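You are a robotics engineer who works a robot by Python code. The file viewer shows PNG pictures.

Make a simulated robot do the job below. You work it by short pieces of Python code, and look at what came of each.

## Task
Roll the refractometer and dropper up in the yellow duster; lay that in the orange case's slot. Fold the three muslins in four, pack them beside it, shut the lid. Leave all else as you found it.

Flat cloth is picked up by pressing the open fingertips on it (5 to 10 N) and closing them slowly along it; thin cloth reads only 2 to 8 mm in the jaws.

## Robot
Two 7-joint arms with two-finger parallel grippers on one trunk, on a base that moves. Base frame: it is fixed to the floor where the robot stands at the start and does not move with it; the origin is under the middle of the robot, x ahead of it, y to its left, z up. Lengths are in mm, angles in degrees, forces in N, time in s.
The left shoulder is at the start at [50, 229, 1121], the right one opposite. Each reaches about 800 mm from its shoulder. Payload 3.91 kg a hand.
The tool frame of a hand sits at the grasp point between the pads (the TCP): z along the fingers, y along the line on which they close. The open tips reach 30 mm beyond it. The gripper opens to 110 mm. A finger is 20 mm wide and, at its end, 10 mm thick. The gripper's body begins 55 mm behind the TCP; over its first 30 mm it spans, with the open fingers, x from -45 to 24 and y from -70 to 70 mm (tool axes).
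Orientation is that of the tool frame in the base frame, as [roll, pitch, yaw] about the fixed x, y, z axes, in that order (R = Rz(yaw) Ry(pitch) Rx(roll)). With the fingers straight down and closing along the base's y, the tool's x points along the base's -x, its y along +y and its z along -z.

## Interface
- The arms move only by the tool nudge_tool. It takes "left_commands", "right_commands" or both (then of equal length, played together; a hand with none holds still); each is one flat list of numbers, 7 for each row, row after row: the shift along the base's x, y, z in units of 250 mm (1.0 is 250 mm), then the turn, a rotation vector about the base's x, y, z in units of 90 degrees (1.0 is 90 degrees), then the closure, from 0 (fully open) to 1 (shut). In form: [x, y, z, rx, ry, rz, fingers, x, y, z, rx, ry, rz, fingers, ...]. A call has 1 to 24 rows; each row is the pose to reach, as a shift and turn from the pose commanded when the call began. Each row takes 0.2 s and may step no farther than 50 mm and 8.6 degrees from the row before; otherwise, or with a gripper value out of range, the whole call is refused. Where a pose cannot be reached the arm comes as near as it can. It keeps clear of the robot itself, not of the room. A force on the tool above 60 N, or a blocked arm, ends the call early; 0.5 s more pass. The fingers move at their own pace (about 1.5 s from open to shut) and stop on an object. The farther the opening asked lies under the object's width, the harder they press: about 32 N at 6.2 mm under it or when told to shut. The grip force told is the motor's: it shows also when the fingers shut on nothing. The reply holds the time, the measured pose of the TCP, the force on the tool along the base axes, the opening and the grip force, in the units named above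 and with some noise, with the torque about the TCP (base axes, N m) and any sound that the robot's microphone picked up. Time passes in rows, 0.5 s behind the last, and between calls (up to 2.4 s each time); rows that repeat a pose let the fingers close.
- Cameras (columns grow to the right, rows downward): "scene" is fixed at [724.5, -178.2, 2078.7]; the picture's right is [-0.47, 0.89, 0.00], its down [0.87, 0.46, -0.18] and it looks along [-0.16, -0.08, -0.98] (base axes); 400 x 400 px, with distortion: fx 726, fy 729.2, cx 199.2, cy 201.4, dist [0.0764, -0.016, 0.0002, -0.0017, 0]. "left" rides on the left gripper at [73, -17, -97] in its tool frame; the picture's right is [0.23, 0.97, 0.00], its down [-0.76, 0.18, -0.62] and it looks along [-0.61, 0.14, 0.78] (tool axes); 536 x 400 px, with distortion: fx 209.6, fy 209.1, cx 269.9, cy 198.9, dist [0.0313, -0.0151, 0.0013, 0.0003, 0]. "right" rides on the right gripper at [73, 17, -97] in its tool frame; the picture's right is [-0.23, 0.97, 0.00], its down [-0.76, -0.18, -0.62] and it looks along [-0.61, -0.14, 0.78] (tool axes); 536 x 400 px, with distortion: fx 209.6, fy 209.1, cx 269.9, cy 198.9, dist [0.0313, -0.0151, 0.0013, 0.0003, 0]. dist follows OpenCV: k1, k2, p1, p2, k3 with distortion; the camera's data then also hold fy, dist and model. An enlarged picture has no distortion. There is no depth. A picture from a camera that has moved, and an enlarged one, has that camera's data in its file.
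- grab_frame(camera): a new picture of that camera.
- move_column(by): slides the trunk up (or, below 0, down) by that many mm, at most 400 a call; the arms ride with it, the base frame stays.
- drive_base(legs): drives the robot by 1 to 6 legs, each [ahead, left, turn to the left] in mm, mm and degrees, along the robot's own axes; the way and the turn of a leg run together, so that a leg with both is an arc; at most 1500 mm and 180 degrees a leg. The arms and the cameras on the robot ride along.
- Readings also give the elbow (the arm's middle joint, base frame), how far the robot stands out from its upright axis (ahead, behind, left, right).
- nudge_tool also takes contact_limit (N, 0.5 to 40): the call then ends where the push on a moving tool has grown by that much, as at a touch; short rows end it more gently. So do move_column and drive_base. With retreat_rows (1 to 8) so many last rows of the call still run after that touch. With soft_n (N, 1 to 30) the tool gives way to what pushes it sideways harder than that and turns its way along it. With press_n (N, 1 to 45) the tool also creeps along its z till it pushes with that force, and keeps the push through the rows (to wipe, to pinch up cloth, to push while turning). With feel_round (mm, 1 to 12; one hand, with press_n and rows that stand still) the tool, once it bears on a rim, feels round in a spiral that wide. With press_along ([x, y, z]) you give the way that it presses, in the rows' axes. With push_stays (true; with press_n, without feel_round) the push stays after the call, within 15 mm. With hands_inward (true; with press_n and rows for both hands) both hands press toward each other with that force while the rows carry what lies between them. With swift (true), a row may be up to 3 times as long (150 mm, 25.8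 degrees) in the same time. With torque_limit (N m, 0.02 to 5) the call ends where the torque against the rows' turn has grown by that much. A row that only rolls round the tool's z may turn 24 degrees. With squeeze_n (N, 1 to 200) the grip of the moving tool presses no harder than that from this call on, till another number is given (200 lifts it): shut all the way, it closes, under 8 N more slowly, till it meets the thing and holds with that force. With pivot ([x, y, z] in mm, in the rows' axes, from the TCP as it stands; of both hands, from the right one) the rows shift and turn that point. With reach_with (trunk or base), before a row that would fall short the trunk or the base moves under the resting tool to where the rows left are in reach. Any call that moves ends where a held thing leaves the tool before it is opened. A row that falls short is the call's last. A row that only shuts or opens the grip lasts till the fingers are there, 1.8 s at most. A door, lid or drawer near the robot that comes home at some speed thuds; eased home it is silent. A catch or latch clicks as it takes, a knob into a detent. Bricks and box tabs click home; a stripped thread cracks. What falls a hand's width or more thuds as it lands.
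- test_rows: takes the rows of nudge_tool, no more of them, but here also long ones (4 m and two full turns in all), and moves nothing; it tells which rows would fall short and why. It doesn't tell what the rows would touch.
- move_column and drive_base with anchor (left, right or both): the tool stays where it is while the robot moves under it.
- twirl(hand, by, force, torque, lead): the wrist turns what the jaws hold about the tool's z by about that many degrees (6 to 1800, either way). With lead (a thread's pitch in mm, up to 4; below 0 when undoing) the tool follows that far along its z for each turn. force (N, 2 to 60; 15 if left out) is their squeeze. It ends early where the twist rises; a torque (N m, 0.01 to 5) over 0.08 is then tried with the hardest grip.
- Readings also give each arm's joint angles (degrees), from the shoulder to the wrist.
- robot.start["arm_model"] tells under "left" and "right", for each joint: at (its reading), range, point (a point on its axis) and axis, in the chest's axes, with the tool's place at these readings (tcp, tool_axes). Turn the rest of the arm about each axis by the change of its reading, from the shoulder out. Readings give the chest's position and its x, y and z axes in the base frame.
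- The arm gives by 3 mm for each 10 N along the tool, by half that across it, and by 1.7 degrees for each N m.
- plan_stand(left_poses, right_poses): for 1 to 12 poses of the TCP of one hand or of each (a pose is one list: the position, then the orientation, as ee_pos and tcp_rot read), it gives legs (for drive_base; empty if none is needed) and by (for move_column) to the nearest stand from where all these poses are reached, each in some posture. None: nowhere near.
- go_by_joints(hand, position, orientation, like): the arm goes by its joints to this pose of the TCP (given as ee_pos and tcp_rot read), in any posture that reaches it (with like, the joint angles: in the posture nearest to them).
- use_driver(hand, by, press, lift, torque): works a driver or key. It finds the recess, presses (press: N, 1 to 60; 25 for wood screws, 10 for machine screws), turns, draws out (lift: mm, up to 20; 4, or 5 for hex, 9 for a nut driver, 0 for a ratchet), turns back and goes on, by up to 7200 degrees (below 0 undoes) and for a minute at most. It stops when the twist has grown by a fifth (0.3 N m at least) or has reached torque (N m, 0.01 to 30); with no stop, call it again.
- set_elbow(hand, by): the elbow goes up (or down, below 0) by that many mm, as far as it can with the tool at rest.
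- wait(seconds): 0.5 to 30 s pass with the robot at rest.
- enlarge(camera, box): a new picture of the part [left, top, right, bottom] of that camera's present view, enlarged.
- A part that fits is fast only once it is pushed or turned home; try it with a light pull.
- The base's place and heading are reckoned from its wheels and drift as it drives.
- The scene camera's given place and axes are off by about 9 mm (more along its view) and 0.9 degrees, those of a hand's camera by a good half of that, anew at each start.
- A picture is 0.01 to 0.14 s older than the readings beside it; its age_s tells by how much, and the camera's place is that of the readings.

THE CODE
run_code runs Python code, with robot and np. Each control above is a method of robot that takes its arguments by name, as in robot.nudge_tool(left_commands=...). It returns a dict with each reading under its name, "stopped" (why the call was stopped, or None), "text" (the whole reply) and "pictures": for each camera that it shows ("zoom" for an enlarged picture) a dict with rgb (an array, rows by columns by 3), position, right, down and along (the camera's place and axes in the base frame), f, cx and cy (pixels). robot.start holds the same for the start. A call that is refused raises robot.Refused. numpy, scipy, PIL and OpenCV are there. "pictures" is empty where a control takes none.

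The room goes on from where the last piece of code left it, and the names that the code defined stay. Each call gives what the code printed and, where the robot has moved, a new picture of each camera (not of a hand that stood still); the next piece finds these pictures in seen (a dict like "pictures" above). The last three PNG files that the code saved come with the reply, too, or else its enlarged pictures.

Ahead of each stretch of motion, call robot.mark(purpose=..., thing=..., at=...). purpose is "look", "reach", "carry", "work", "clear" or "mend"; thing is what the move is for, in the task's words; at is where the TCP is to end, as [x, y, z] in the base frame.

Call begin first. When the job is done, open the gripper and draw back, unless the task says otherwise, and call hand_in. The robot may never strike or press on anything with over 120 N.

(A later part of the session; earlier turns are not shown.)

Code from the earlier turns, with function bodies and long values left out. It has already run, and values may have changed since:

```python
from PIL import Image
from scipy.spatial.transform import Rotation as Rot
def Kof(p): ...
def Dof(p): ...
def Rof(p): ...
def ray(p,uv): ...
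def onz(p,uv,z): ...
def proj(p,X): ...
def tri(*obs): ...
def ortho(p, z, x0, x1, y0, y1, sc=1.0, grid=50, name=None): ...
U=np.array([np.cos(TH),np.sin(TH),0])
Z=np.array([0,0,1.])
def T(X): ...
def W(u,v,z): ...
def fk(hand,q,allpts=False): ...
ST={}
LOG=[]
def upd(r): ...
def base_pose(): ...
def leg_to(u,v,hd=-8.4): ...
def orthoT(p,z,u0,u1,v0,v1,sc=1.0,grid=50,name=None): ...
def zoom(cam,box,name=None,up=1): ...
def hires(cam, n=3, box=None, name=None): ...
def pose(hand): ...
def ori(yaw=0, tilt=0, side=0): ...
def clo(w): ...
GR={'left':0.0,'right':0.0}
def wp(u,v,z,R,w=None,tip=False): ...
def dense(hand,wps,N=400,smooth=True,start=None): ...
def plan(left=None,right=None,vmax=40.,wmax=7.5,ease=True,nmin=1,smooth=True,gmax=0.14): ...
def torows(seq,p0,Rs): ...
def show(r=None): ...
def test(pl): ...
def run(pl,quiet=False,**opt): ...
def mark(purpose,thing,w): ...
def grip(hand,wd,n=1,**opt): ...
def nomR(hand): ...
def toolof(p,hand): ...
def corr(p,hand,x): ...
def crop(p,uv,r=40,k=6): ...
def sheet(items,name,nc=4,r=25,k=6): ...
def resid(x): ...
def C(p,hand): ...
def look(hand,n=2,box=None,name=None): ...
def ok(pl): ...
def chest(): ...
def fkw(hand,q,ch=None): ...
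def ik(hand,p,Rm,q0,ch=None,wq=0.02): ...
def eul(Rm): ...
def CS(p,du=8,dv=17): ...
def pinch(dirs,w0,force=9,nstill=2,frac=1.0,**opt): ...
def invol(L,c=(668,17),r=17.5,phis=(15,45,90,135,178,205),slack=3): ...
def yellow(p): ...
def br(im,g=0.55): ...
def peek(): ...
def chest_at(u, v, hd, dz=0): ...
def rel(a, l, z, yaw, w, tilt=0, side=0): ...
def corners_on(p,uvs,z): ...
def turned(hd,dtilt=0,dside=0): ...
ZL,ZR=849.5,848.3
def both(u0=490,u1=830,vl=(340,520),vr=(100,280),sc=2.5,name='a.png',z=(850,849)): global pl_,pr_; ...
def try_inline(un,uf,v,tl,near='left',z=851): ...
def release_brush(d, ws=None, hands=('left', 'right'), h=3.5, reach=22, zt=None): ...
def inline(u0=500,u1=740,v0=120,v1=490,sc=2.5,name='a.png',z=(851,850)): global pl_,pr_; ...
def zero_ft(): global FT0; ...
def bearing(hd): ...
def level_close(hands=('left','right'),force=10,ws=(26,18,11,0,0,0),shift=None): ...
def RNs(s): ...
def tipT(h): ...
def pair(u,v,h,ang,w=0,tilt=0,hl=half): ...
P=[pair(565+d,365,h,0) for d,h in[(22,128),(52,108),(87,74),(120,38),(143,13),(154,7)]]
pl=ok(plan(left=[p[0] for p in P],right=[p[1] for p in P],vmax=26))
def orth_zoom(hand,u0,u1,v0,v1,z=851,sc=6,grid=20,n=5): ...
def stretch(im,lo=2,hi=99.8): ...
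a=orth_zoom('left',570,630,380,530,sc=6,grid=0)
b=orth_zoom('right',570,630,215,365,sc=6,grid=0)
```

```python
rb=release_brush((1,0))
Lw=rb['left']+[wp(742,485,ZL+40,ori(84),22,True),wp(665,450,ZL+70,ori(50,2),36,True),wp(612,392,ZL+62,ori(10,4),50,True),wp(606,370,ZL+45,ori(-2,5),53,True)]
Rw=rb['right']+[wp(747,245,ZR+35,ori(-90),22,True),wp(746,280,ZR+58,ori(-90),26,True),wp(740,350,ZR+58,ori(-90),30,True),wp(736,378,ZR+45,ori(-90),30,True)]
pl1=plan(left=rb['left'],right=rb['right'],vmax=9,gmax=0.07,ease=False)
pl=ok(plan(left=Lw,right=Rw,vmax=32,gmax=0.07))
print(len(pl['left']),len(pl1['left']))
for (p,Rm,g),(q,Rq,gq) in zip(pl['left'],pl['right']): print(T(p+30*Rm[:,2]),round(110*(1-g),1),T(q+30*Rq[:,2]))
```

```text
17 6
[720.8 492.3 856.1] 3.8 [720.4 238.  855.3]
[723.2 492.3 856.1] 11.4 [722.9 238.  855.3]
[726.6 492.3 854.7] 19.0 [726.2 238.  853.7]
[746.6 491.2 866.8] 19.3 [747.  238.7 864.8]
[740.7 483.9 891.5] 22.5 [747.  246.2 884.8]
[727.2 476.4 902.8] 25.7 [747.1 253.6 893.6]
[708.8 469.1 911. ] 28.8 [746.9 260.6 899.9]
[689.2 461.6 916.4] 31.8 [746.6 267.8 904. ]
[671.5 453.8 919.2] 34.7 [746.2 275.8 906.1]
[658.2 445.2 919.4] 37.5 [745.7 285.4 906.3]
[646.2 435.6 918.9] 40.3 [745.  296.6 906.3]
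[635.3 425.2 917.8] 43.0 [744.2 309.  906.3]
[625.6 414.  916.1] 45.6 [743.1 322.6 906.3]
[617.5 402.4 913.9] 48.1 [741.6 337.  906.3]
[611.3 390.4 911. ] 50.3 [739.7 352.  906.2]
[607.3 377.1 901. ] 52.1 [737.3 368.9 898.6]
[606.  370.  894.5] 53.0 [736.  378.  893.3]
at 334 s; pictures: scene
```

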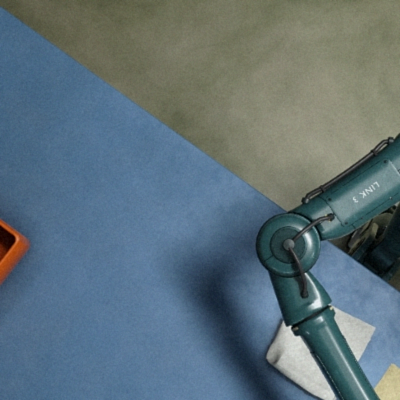

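```python
def chain(pa,**kw):
    sv={k:ST[k] for k in('left_ee_pos','left_tcp_rot','right_ee_pos','right_tcp_rot')}; g0=dict(GR)
    try:
        for h,rows in pa.items():
            p,Rm,g=rows[-1]; ST[h+'_ee_pos']=list(p); ST[h+'_tcp_rot']=list(Rot.from_matrix(Rm).as_euler('xyz',degrees=True)); GR[h]=g
        pb=plan(**kw); n=len(next(iter(pb.values()))); na=len(next(iter(pa.values())))
        for h in pa:
            if h not in pb: pb[h]=[pa[h][-1]]*n
    finally:
        ST.update(sv); GR.update(g0)
    return {h:(list(pa[h]) if h in pa else [(*pose(h),GR[h])]*na)+pb[h] for h in pb}
pl=ok(chain(rb,left=Lw[5:],right=Rw[5:],vmax=32))
mark('reach','cream muslin (second fold)',Lw[-1]); r=run(pl)
inline(560,780,200,540)
```

```text
L tcp [603.  370.  924.8] tip [605.6 369.8 894.9] z [0.09, -0.0, -1.0] y [0.04, 1.0, -0.0] F [ 0.  -0.2  0.4] w 53.7 gf 0.2 q [87, 30, -88, 122, -97, 91, -89] elb [ 581.1  671.  1107.1]
R tcp [735.9 378.4 923.6] tip [736.1 378.3 893.6] z [0.01, -0.0, -1.0] y [1.0, -0.0, 0.01] F [0.2 0.1 0.3] w 28.2 gf 0.0 q [88, -2, -88, 66, -93, 91, -22] elb [ 601.6  109.3 1109. ]
t 338.5 chest [ 246.3  312.  1119.4] stopped None
left joints allow a turn about the tool's z of: [80.0, -260.0]
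right joints allow a turn about the tool's z of: [190.0, -150.0]
at 339 s; pictures: scene, right, left, a.png
```

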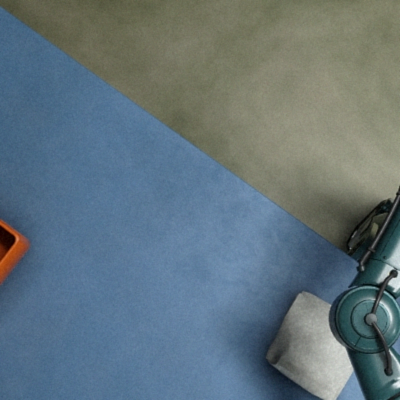

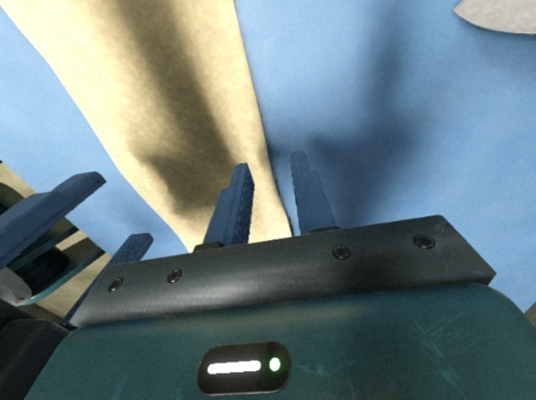

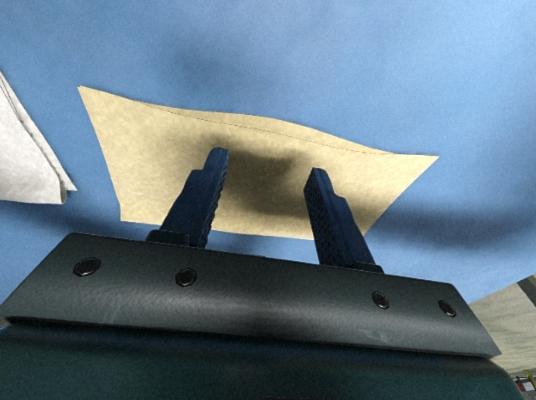

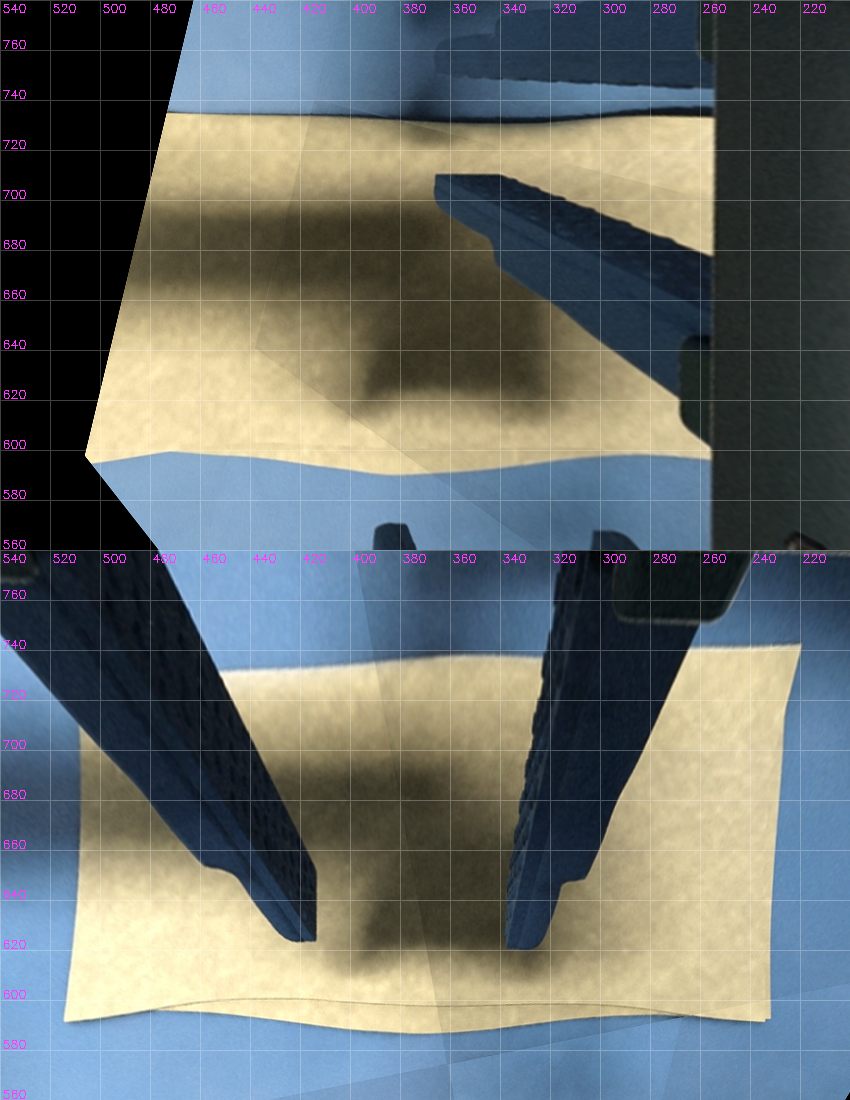

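```python
zero_ft()
Lw=[wp(601.5,373,ZL+12,ori(-2,5),53,True),wp(601.5,373,848.6,ori(-2,5),53,True)]
Rw=[wp(729.5,377.5,ZR+14,ori(-90),30,True),wp(729.5,377.5,848.5,ori(-90),30,True)]
pl=ok(plan(left=Lw,right=Rw,vmax=14))
mark('reach','cream muslin (second fold)',Lw[-1]); r=run(pl)
print(bearing('left')[:2],bearing('right')[:2]); _=peek()
```

```text
L tcp [598.6 372.4 881.1] tip [601.4 372.5 851.2] z [0.09, 0.0, -1.0] y [0.03, 1.0, 0.0] F [-0.2  0.3  8.4] w 50.7 gf 0.1 q [83, 30, -93, 122, -104, 88, -89] elb [ 579.   672.7 1083.8]
R tcp [729.3 377.7 879. ] tip [729.  377.7 849. ] z [-0.01, -0.0, -1.0] y [1.0, 0.01, -0.01] F [-0.   0.3  2.4] w 28.2 gf 0.2 q [84, -2, -90, 67, -95, 87, -22] elb [ 599.8  107.8 1084.7]
t 340.1 chest [ 245.8  312.  1119.5] stopped None
left joints allow a turn about the tool's z of: [80.0, -270.0]
right joints allow a turn about the tool's z of: [190.0, -150.0]
(np.float64(8.0), np.float64(-20.14532181221846)) (np.float64(2.1), np.float64(-1.273794290879956))
at 340 s; pictures: scene, right, left, a.png
```

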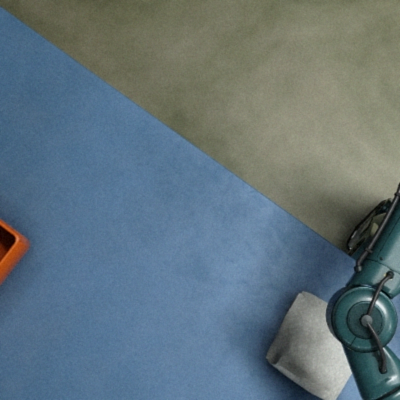

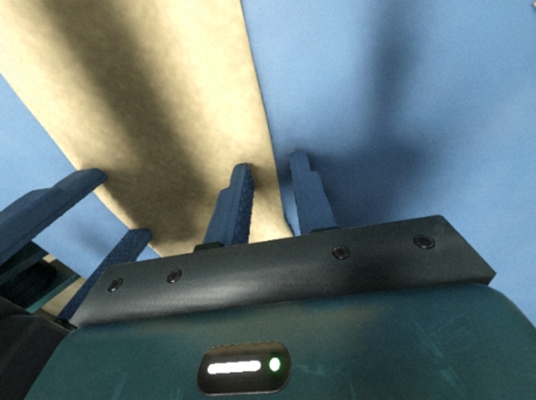

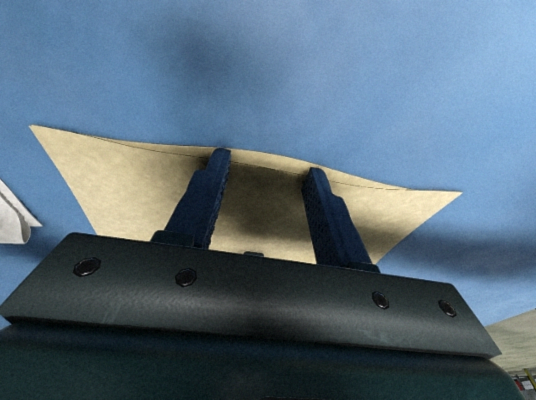

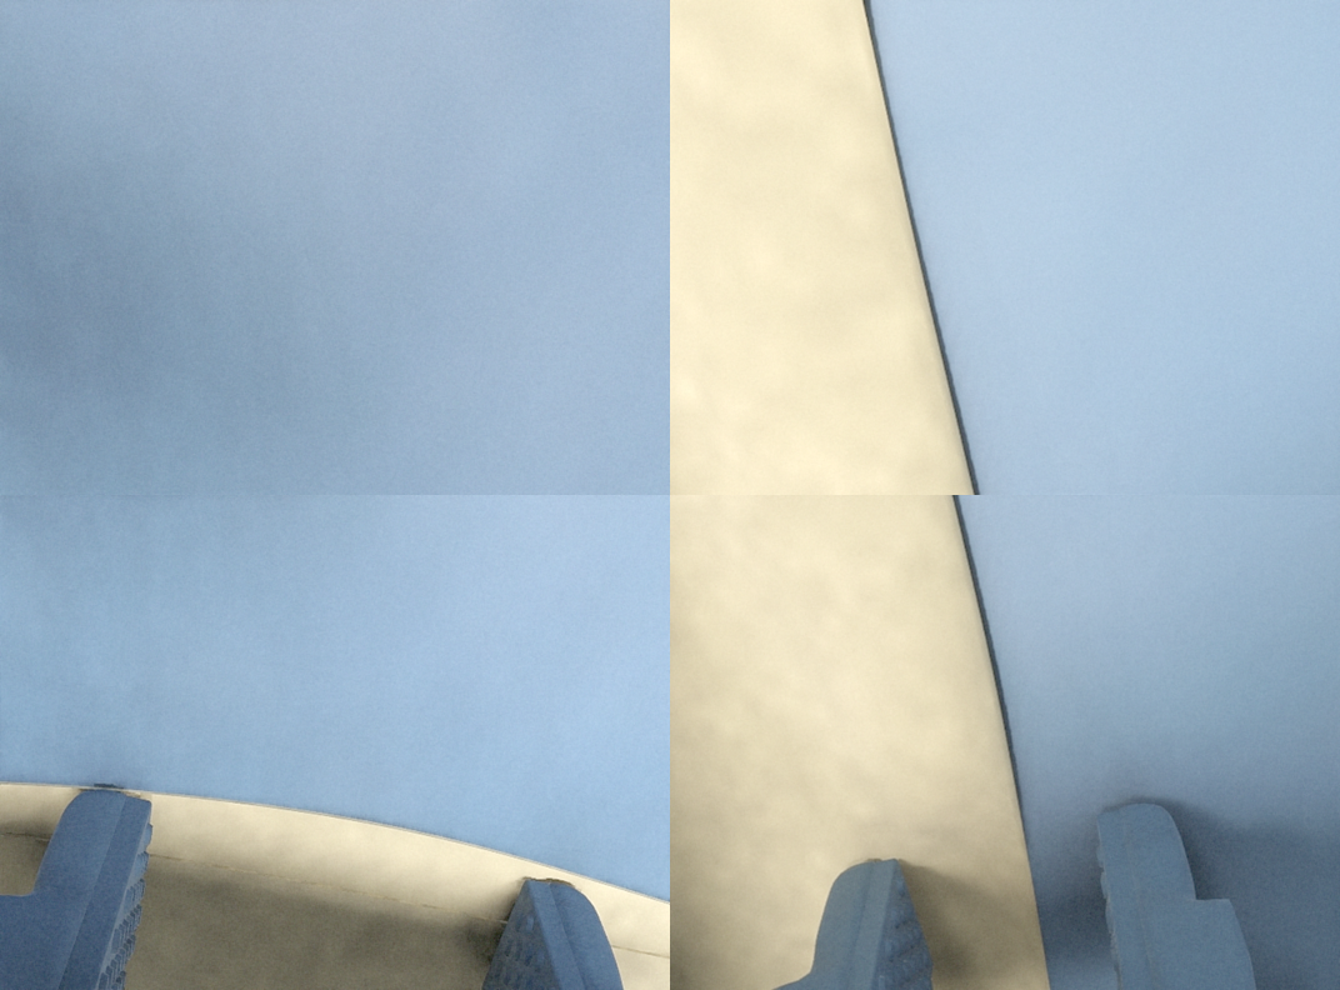

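```python
def close2(wsL=(44,37,30,23,16,9,0,0,0),wsR=(28,28,23,17,11,0,0,0,0),fL=9,dzR=0.6,din=-U):
    F,e,ax=bearing('left'); p,Rm=pose('left'); tip=p+30*Rm[:,2]
    ang=np.clip(e/20*0.2,-0.35,0.35); Rn=Rot.from_rotvec(np.radians(ang)*ax/np.linalg.norm(ax)).as_matrix()@Rm
    q=tip-30*Rn[:,2]-Z*np.clip((fL-F)/2.4,-2,4)
    Lr=[(q,Rn,GR['left'])]+[(q,Rn,clo(w)) for w in wsL]
    p,Rm=pose('right'); w0=ST['right_gripper_width']
    Rr=[(p-Z*dzR,Rm,GR['right'])]+[(p-Z*dzR+din*max(0,w0-max(w,3))/2,Rm,GR['right'] if w>=w0-1 else clo(w)) for w in wsR]
    return run({'left':Lr,'right':Rr})
mark('reach','cream muslin (second fold)',pose('left')[0]); r=close2(); _=peek()
```

```text
L tcp [598.7 372.8 881.1] tip [601.3 372.7 851.2] z [0.09, -0.0, -1.0] y [0.04, 1.0, -0.0] F [ 0.7 -0.4  7.5] w 2.4 gf 32.4 q [83, 30, -93, 122, -104, 88, -89] elb [ 577.8  673.6 1084. ]
R tcp [716.8 377.1 879.3] tip [716.7 377.  849.3] z [-0.0, -0.0, -1.0] y [1.0, 0.0, -0.0] F [0.8 0.1 2.9] w 1.5 gf 18.7 q [84, -1, -91, 71, -96, 88, -19] elb [ 600.7  101.6 1084.7]
t 343.7 chest [ 245.8  311.9 1119.4] stopped None
left_mean force: [0.59, -0.16, 7.66]
right_mean force: [0.95, -0.04, 2.95]
left joints allow a turn about the tool's z of: [80.0, -270.0]
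right joints allow a turn about the tool's z of: [190.0, -150.0]
at 344 s; pictures: scene, right, left, a.png
```

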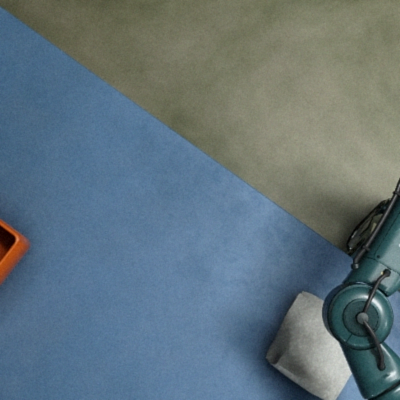

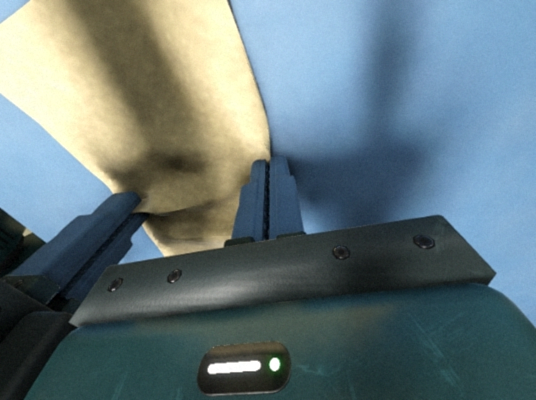

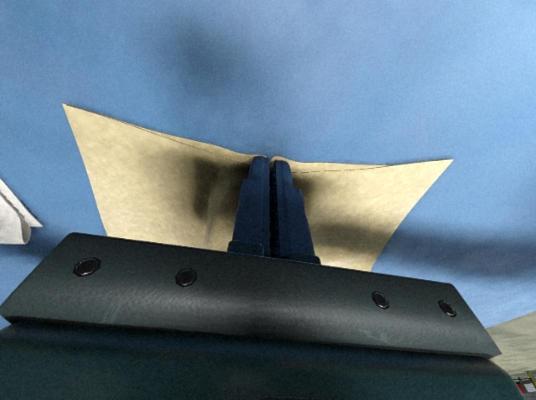

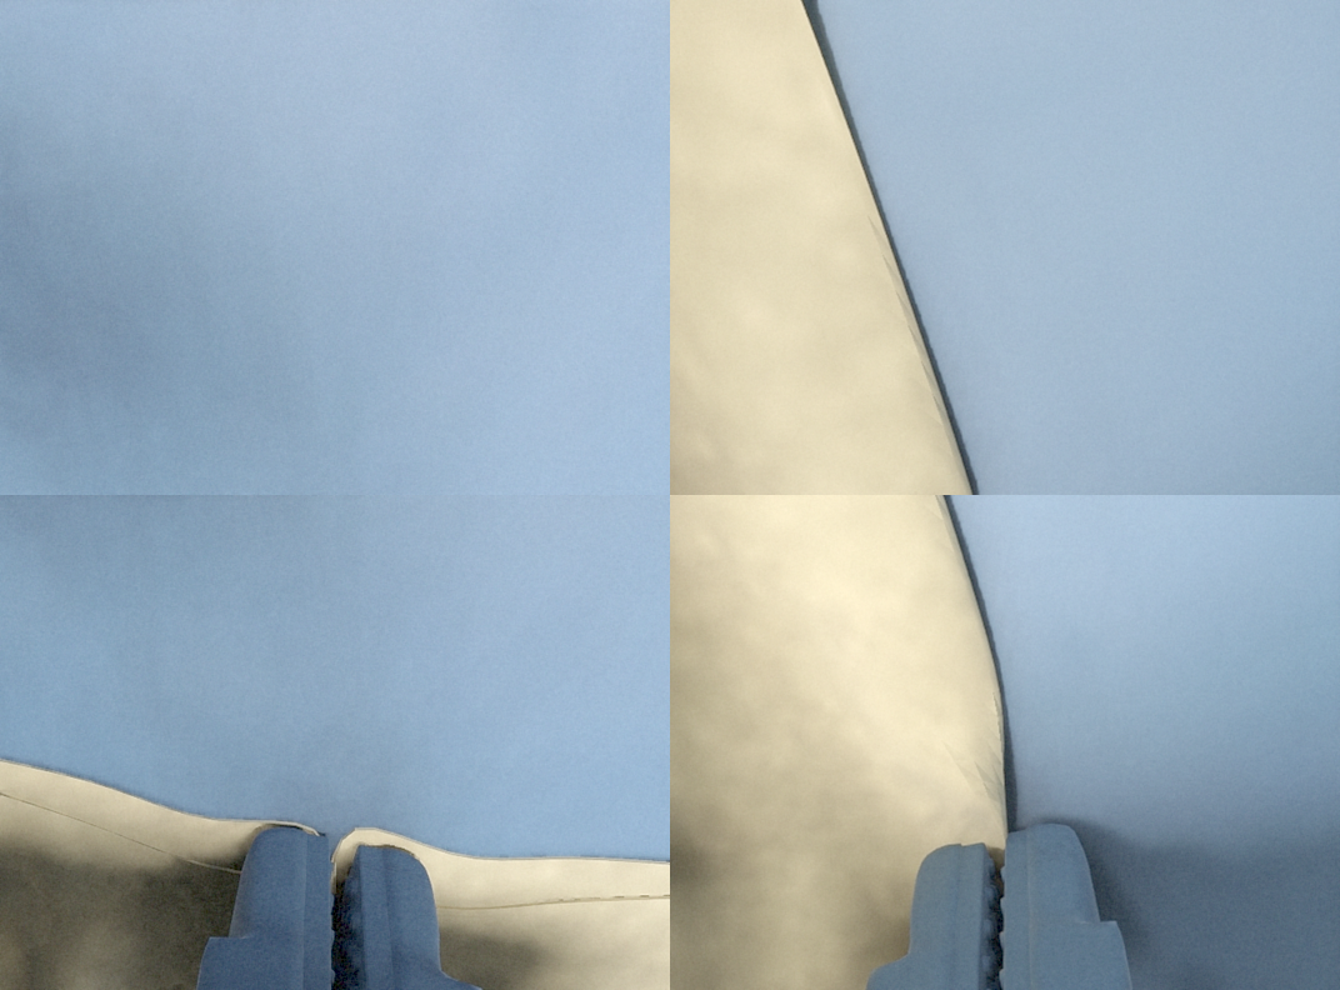

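```python
def line(u,v,hn,hf,ah=0,sp=118,tf=0,tn=5):
    return (wp(u,v,ZL+hn,ori(-2,tn),0,True),wp(u+sp,v+4-ah,ZR+hf,ori(-90,tf),0,True))
Pa=[line(601.3,373,25,28,sp=116),line(602,372,95,112,sp=117),line(612,362,142,164),line(680,310,146,168,tf=3),line(750,280,142,164,tf=7),line(760,275,136,158,tf=8)]
Pb=[line(760,275-d,hn,hf,ah,tf=8) for d,hn,hf,ah in[(22,112,134,2),(52,92,112,5),(87,62,78,9),(120,32,42,13),(150,14,18,16),(182,9,12,16)]]
pa=plan(left=[p[0] for p in Pa],right=[p[1] for p in Pa],vmax=30)
pl=chain(pa,left=[p[0] for p in Pb],right=[p[1] for p in Pb],vmax=26)
try: ok(pl); print('ok')
except Exception as e: print(e)
```

```text
left hand would fall short: row 12, 13, 14, 15, 16, 17, 18, 19, 21, 22, 23, 24 (row 12: the arm would meet the other arm; short by 11.0 mm and 0.0 degrees; no clear posture reaches the last pose from here; it does with the base 71.0 mm ahead and -71.0 to the left and the trunk moved by 150.0; with reach_with the robot looks for a place from which the rows are in reach)
right hand would fall short: row 21 (row 21: the arm would meet the other arm; short by 18.0 mm and 0.0 degrees; another posture of the arm reaches the last pose; with reach_with the robot looks for a place from which the rows are in reach)
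at 344 s; pictures: scene
```

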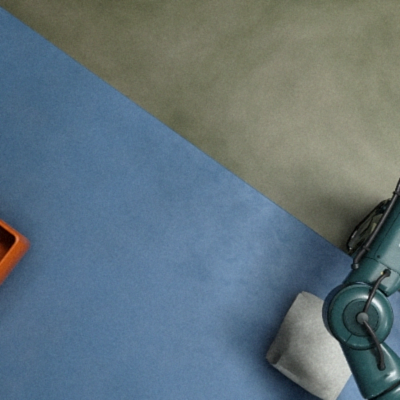

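```python
Pa=[line(601.3,373,25,28,sp=116),line(601.3,375,95,112,sp=117),line(601.3,392,140,162),line(601.3,420,140,162)]
Pb=[line(601.3,420-d,hn,hf,ah) for d,hn,hf,ah in[(22,112,134,2),(52,92,112,5),(87,62,78,9),(120,32,42,13),(150,14,18,16),(180,9,12,16)]]
pa=plan(left=[p[0] for p in Pa],right=[p[1] for p in Pa],vmax=28)
ok(chain(pa,left=[p[0] for p in Pb],right=[p[1] for p in Pb],vmax=26))
mark('work','cream muslin (second fold)',Pa[-1][0]); r=run(pa)
pl_=look('left',2,[100,0,450,260]); pr_=look('right',2,[100,0,450,260])
Image.fromarray(br(np.hstack([pl_['rgb'],pr_['rgb']]))).save('a.png')
```

```text
L tcp [ 599.   420.6 1016.4] tip [601.6 420.7 986.5] z [0.09, 0.0, -1.0] y [0.03, 1.0, 0.01] F [-0.2 -0.1  0.3] w 2.4 gf 32.4 q [95, 39, -78, 125, -82, 100, -94] elb [ 555.7  713.8 1148.1]
R tcp [ 718.7  424.1 1039.3] tip [ 718.7  424.2 1009.3] z [0.0, 0.0, -1.0] y [1.0, 0.0, 0.0] F [ 0.3 -0.1  0.1] w 1.5 gf 18.6 q [100, -12, -81, 56, -86, 101, -22] elb [ 589.2  158.8 1172.2]
t 346.1 chest [ 246.3  311.9 1119.4] stopped None
left joints allow a turn about the tool's z of: [70.0, -270.0]
right joints allow a turn about the tool's z of: [190.0, -150.0]
at 347 s; pictures: scene, right, left, a.png
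```

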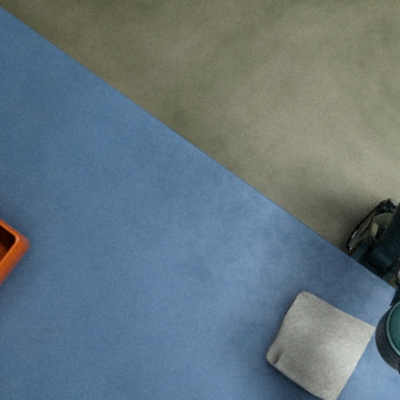

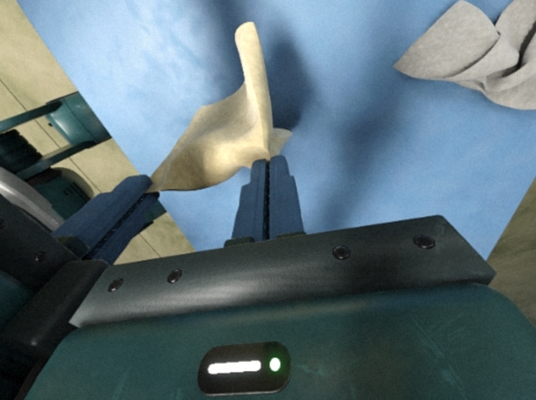

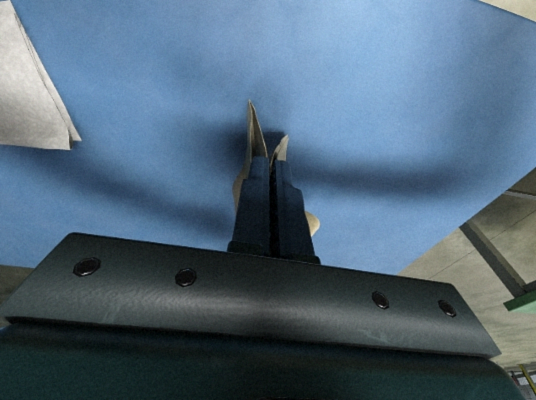

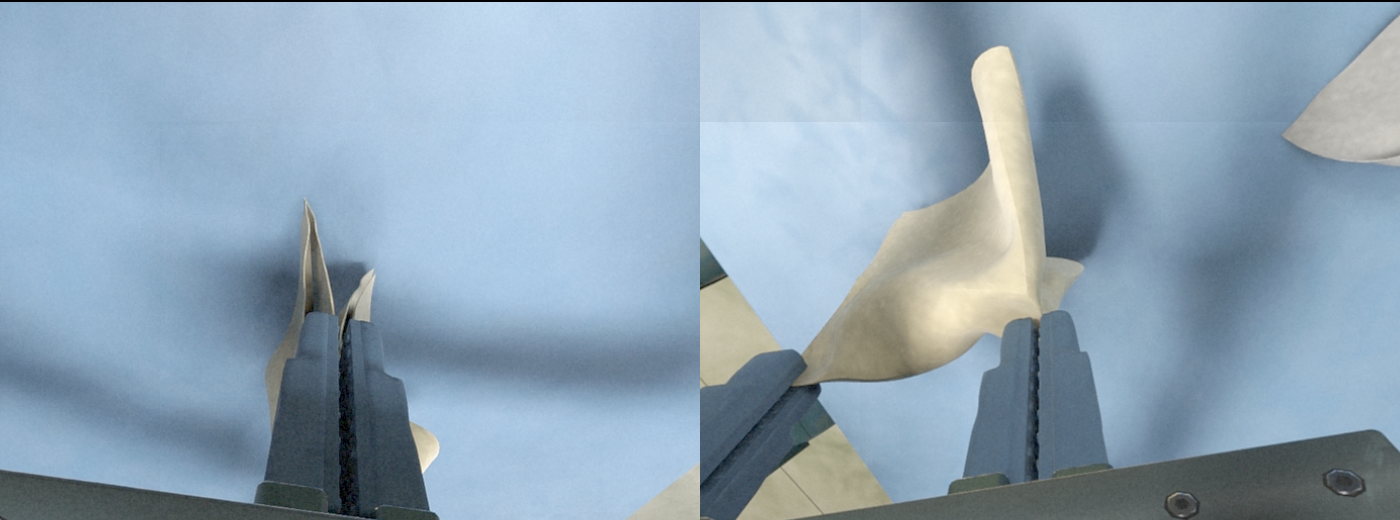

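```python
pr_=look('right',3,[130,0,330,220],'a.png'); pl_=look('left',3,[200,70,360,260],'b.png')
for nm,px in(('plus',(345,68)),('minus',(482,392))):
    o,d=ray(pr_,px); tip=pose('right')[0]+25*pose('right')[1][:,2]
    for s in range(150,300,15):
        X=o+d/np.linalg.norm(d)*s; print(nm,T(X),round(np.linalg.norm(X-tip)),np.round(proj(pl_,X)[0]))
```

```text
plus [723.2 506.5 991.1] 86 [370. 614.]
plus [722.  507.4 976.2] 92 [366. 576.]
plus [720.8 508.2 961.3] 99 [363. 541.]
plus [719.6 509.  946.3] 109 [360. 508.]
plus [718.4 509.8 931.4] 119 [357. 478.]
plus [717.1 510.6 916.5] 131 [355. 450.]
plus [715.9 511.4 901.6] 143 [352. 424.]
plus [714.7 512.2 886.6] 155 [350. 400.]
plus [713.5 513.  871.7] 168 [348. 377.]
plus [712.3 513.8 856.8] 181 [346. 356.]
minus [ 737.4  445.4 1000.1] 32 [199. 639.]
minus [737.6 440.1 986.1] 37 [186. 601.]
minus [737.8 434.8 972.1] 48 [174. 566.]
minus [738.  429.5 958.1] 60 [163. 534.]
minus [738.2 424.2 944. ] 73 [153. 504.]
minus [738.4 418.9 930. ] 87 [143. 477.]
minus [738.6 413.6 916. ] 101 [134. 451.]
minus [738.8 408.2 901.9] 115 [126. 426.]
minus [739.  402.9 887.9] 130 [118. 404.]
minus [739.2 397.6 873.9] 144 [110. 382.]
at 347 s; pictures: a.png, b.png
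```

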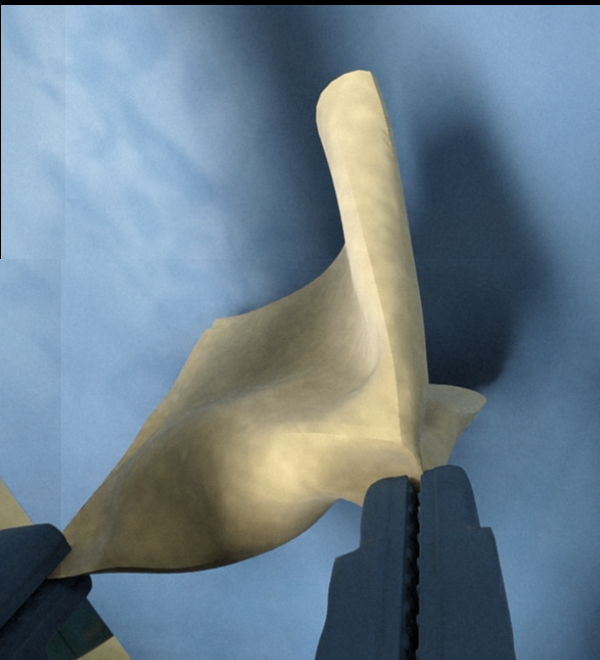

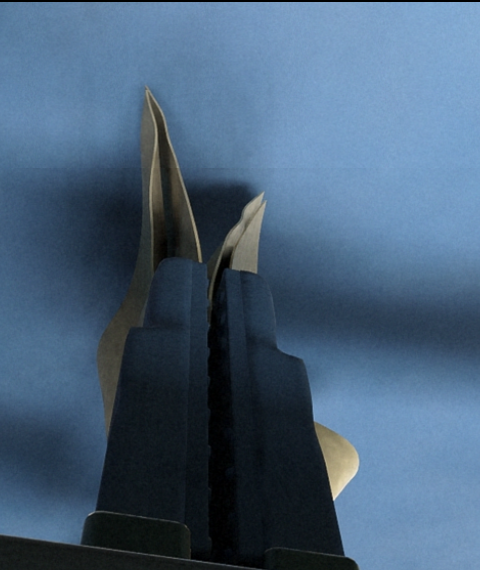

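```python
Pb=[line(601.3,420-d,hn,hf,ah) for d,hn,hf,ah in[(26,122,146,4),(55,102,124,8),(88,72,90,11),(120,40,52,15),(150,17,22,18),(180,9,12,18)]]
pl=ok(plan(left=[p[0] for p in Pb],right=[p[1] for p in Pb],vmax=24))
mark('work','cream muslin (second fold)',Pb[-1][0]); r=run(pl)
inline(560,780,180,420,sc=2.5)
```

```text
L tcp [598.4 240.  888.7] tip [601.  240.1 858.8] z [0.09, 0.0, -1.0] y [0.03, 1.0, 0.01] F [-0.1 -0.   0.3] w 2.4 gf 32.2 q [84, 4, -92, 102, -101, 89, -83] elb [ 608.7  538.7 1089.1]
R tcp [719.5 225.7 889.1] tip [719.4 225.7 859.1] z [-0.01, -0.0, -1.0] y [1.0, -0.01, -0.01] F [0.3 0.3 0.4] w 1.5 gf 19.3 q [84, 26, -90, 92, -95, 88, -24] elb [ 576.8  -38.2 1091.1]
t 349.9 chest [ 246.   312.2 1121.7] stopped None
left joints allow a turn about the tool's z of: [90.0, -260.0]
right joints allow a turn about the tool's z of: [200.0, -140.0]
at 350 s; pictures: scene, right, left, a.png
```

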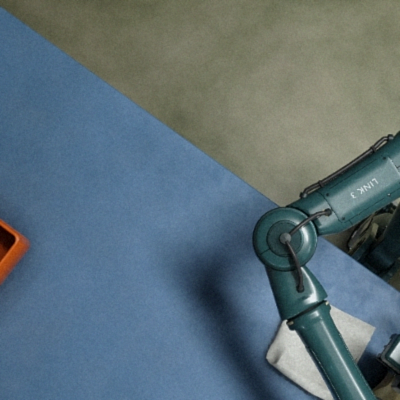

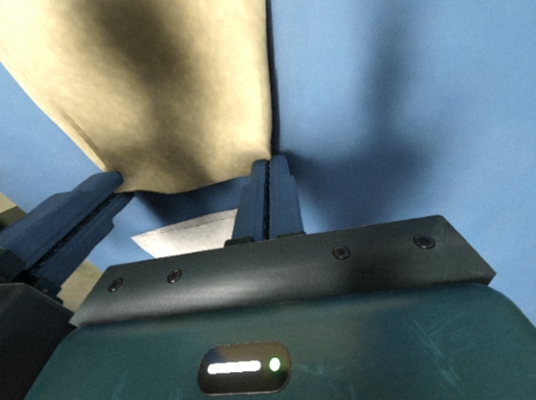

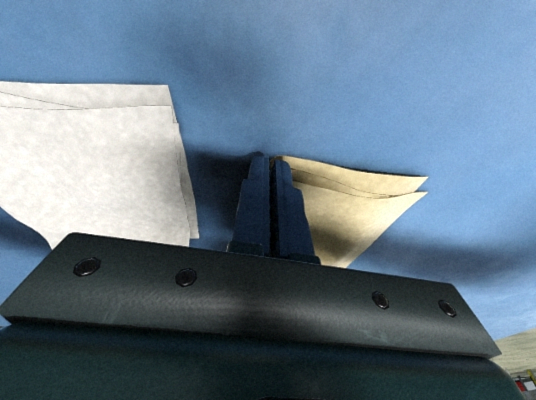

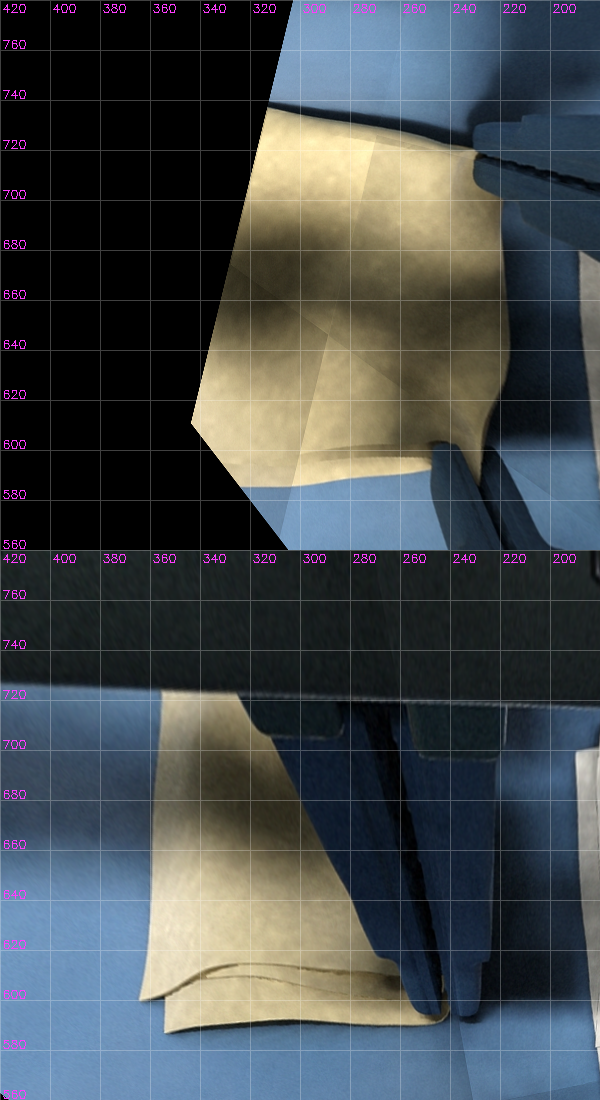

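```python
rb=release_brush((0,-1),hands=('left',),h=5,reach=20)
p,Rm=pose('right'); rb['right']=[(p+U*4-Z*2,Rm,clo(10)),(p+U*9-Z*3,Rm,clo(20)),(p+U*10-Z*1,Rm,clo(22)),(p+U*11+Z*6,Rm,clo(22)),(p+U*12+Z*16,Rm,clo(22))]
Lw=[wp(603,216,ZL+45,ori(-2,5),22,True),wp(625,300,ZL+105,ori(0,5),26,True),wp(700,470,ZL+140,ori(0,5),30,True),wp(770,540,ZL+150,ori(-10,3),33,True)]
Rw=[wp(735,226,ZR+65,ori(-88),24,True),wp(755,235,ZR+110,ori(-70),27,True),wp(785,275,ZR+140,ori(-30),30,True),wp(800,330,ZR+150,ori(10,3),33,True)]
pl=ok(chain(rb,left=Lw,right=Rw,vmax=38))
mark('clear','cream muslin',Lw[0]); r=run(rb,True)
mark('reach','third muslin',Lw[-1]); r=run({h:v[5:] for h,v in pl.items()})
pl_=look('left',3,[60,0,480,270],'a.png'); pr_=look('right',3,[60,0,480,270],'b.png')
```

```text
L tcp [ 767.9  539.8 1029.7] tip [769.5 539.8 999.7] z [0.05, 0.0, -1.0] y [0.17, 0.98, 0.01] F [-0.2 -0.2  0.4] w 32.4 gf 0.1 q [94, 43, -78, 88, -90, 103, -145] elb [ 541.5  734.  1141.1]
R tcp [ 797.8  330.4 1028. ] tip [799.4 330.4 998. ] z [0.06, -0.0, -1.0] y [-0.18, 0.98, -0.01] F [ 0.2  0.3 -0.3] w 33.9 gf 0.1 q [98, -1, -83, 54, -90, 98, -136] elb [ 599.4  101.6 1166. ]
t 355.4 chest [ 245.9  312.1 1121.7] stopped None
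left joints allow a turn about the tool's z of: [20.0, -310.0]
right joints allow a turn about the tool's z of: [310.0, -30.0]
at 355 s; pictures: scene, right, left, a.png, b.png
```

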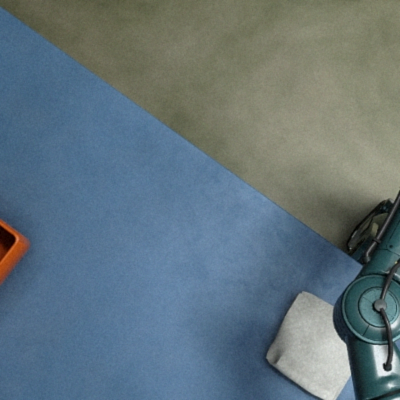

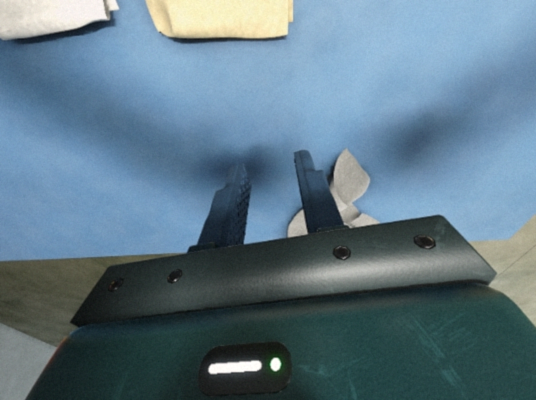

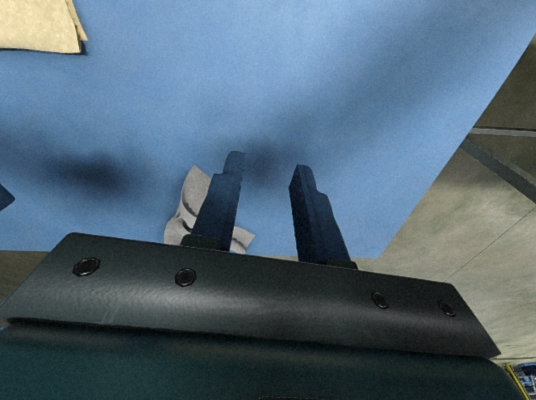

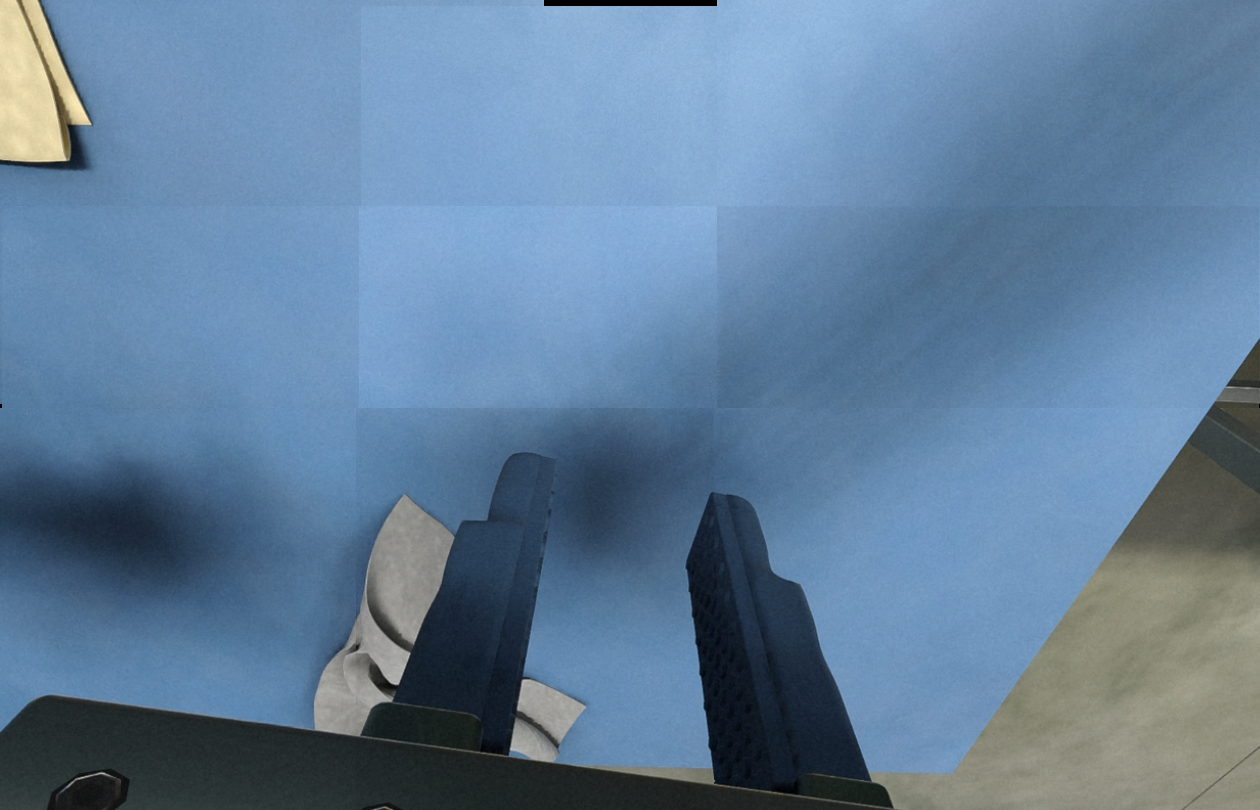

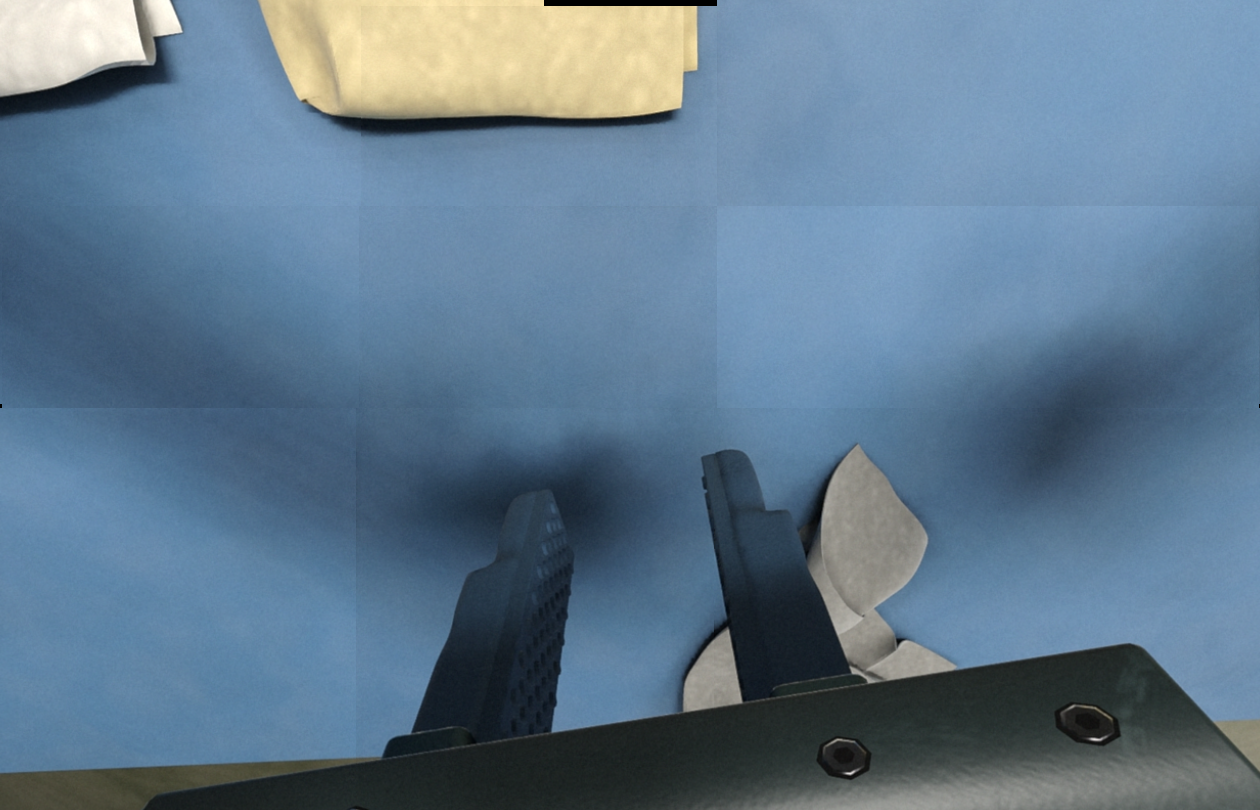

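```python
ims=[]
cands=[]
for i,r in enumerate(LOG):
    for h in('left','right'):
        p=r.get('pictures',{}).get(h)
        if p is None or r['t']<300: continue
        uv=proj(p,[W(960,440,860)])[0]; c=(W(960,440,860)-np.array(p['position']))@Rof(p)
        if c[2]>0 and 20<uv[0]<520 and 10<uv[1]<230: cands.append((i,h,r['t'],np.round(uv),round(c[2])))
print(cands)
a=look('left',6,[150,150,275,270]); b=look('right',6,[270,135,395,255])
Image.fromarray(np.hstack([br(a['rgb']),br(b['rgb'])])).save('a.png')
```

```text
[]
at 355 s; pictures: a.png
```

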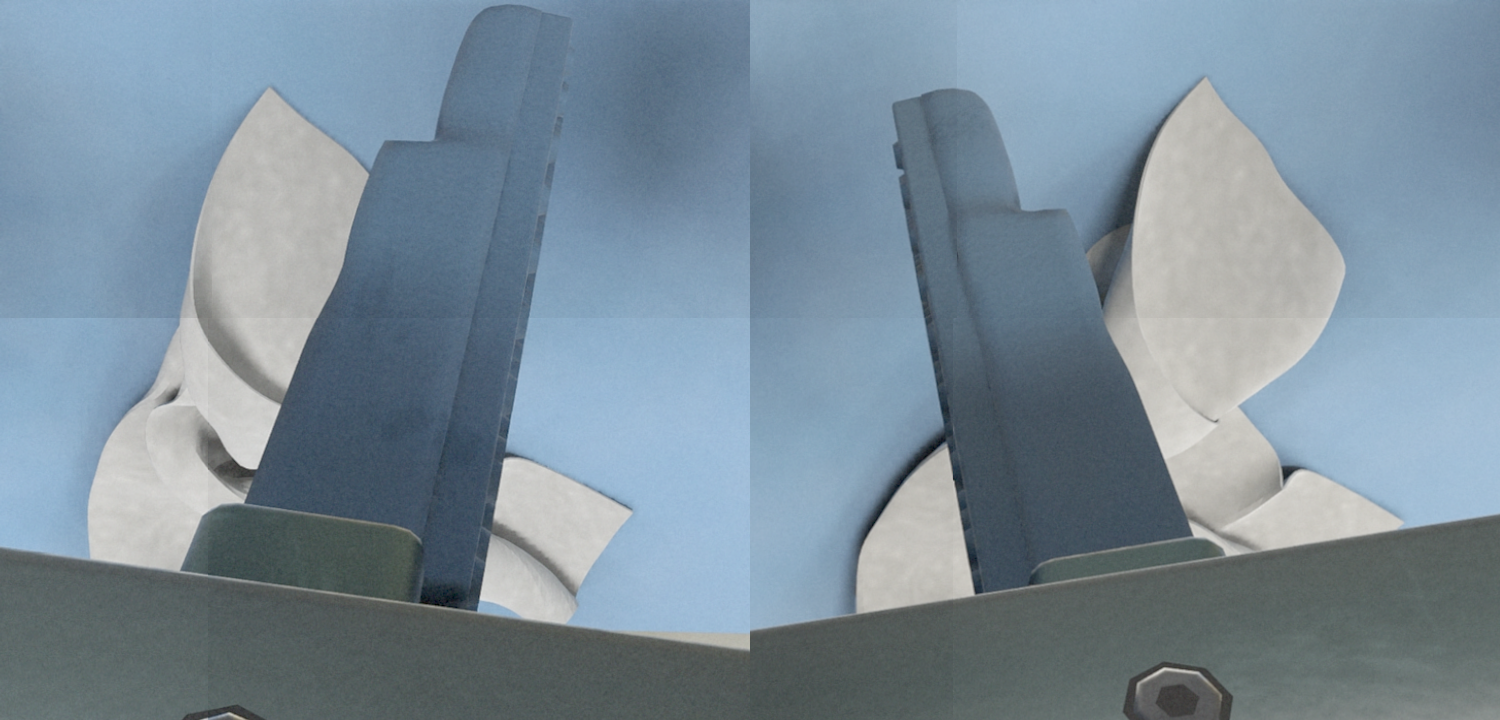

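```python
print(ST['stands out'],ST['trunk travel left (down, up)'],base_pose())
print([ (r['t'],list(r.get('pictures',{}).keys())) for r in LOG[-5:]])
A,e=tri((a,(270,88)),(b,(1205-750,77))); B,e2=tri((a,(632,510)),(b,(1403-750,523))); print(T(A),e,T(B),e2)
print(T(onz(a,(270,88),850)),T(onz(b,(455,77),849)),T(onz(a,(632,510),850)),T(onz(b,(653,523),849)))
pl_=look('left',2,[380,40,536,260],'b.png')
```

```text
[600.0, 300.0, 500.0, 300.0] [-341.0, 162.0] [290.  273.9  -9.5]
[(343.7, []), (346.1, []), (349.9, []), (351.7, []), (355.4, [])]
[865.3 434.8 850.7] [0.4, 0.4] [1024.7  525.7  853.5] [0.6, 0.6]
[865.4 434.6 850. ] [866.7 435.6 849. ] [1028.3  525.5  850. ] [1030.7  529.3  849. ]
at 355 s; pictures: b.png
```

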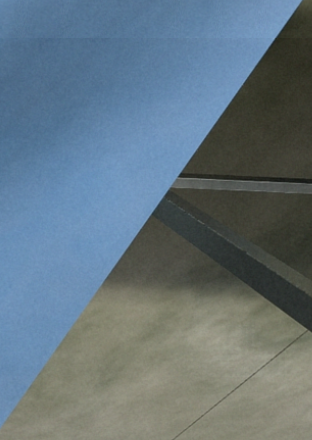

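```python
s=zoom('scene',[320,170,400,290],'a.png'); print(s['rgb'].shape)
s0=robot.grab_frame(camera='scene')['pictures']['scene']
for px in[(390,199),(346,247),(360,222)]:
    print([T(onz(CS(s0),px,z)) for z in(0,100,200,300)])
```

```text
(400, 400, 3)
[array([118.3, 169.9,   0. ]), array([148.7, 159.1, 100. ]), array([179.2, 148.4, 200. ]), array([209.6, 137.6, 300. ])]
[array([308.6, 145.4,   0. ]), array([329.9, 135.9, 100. ]), array([351.2, 126.3, 200. ]), array([372.4, 116.7, 300. ])]
[array([225. , 137.5,   0. ]), array([250.3, 128.3, 100. ]), array([275.6, 119.1, 200. ]), array([300.9, 110. , 300. ])]
at 355 s; pictures: a.png
```

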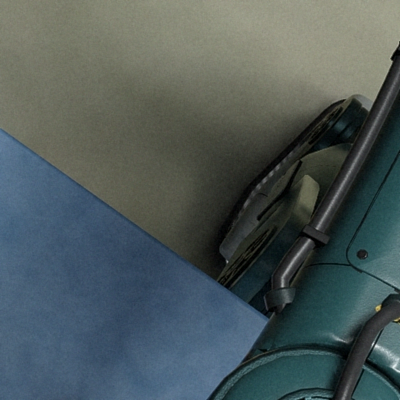

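```python
leg=leg_to(288,490); print(leg)
mark('reach','third muslin',W(845,505,1028)); r=upd(robot.drive_base(legs=[leg])); show(r)
a=look('left',6,[60,130,230,262]); b=look('right',6,[170,130,340,262])
Image.fromarray(np.vstack([br(a['rgb']),br(b['rgb'])])).save('a.png')
```

```text
[39.42595097734544, 177.0635570769322, 1.0999999999999996]
L tcp [ 802.9  732.  1029.1] tip [804.5 732.1 999.1] z [0.06, 0.0, -1.0] y [0.15, 0.99, 0.01] F [ 0.  -0.1  0.1] w 32.4 gf 0.0 q [94, 43, -78, 88, -90, 103, -145] elb [ 572.6  921.4 1141. ]
R tcp [ 838.6  523.  1028.1] tip [840.2 523.1 998.1] z [0.05, 0.0, -1.0] y [-0.2, 0.98, -0.01] F [0.1 0.  0.3] w 33.9 gf 0.1 q [98, -1, -83, 53, -90, 98, -136] elb [ 644.5  291.2 1166.1]
t 357.8 chest [ 286.6  492.3 1121.2] stopped None
at 358 s; pictures: scene, right, left, a.png
```

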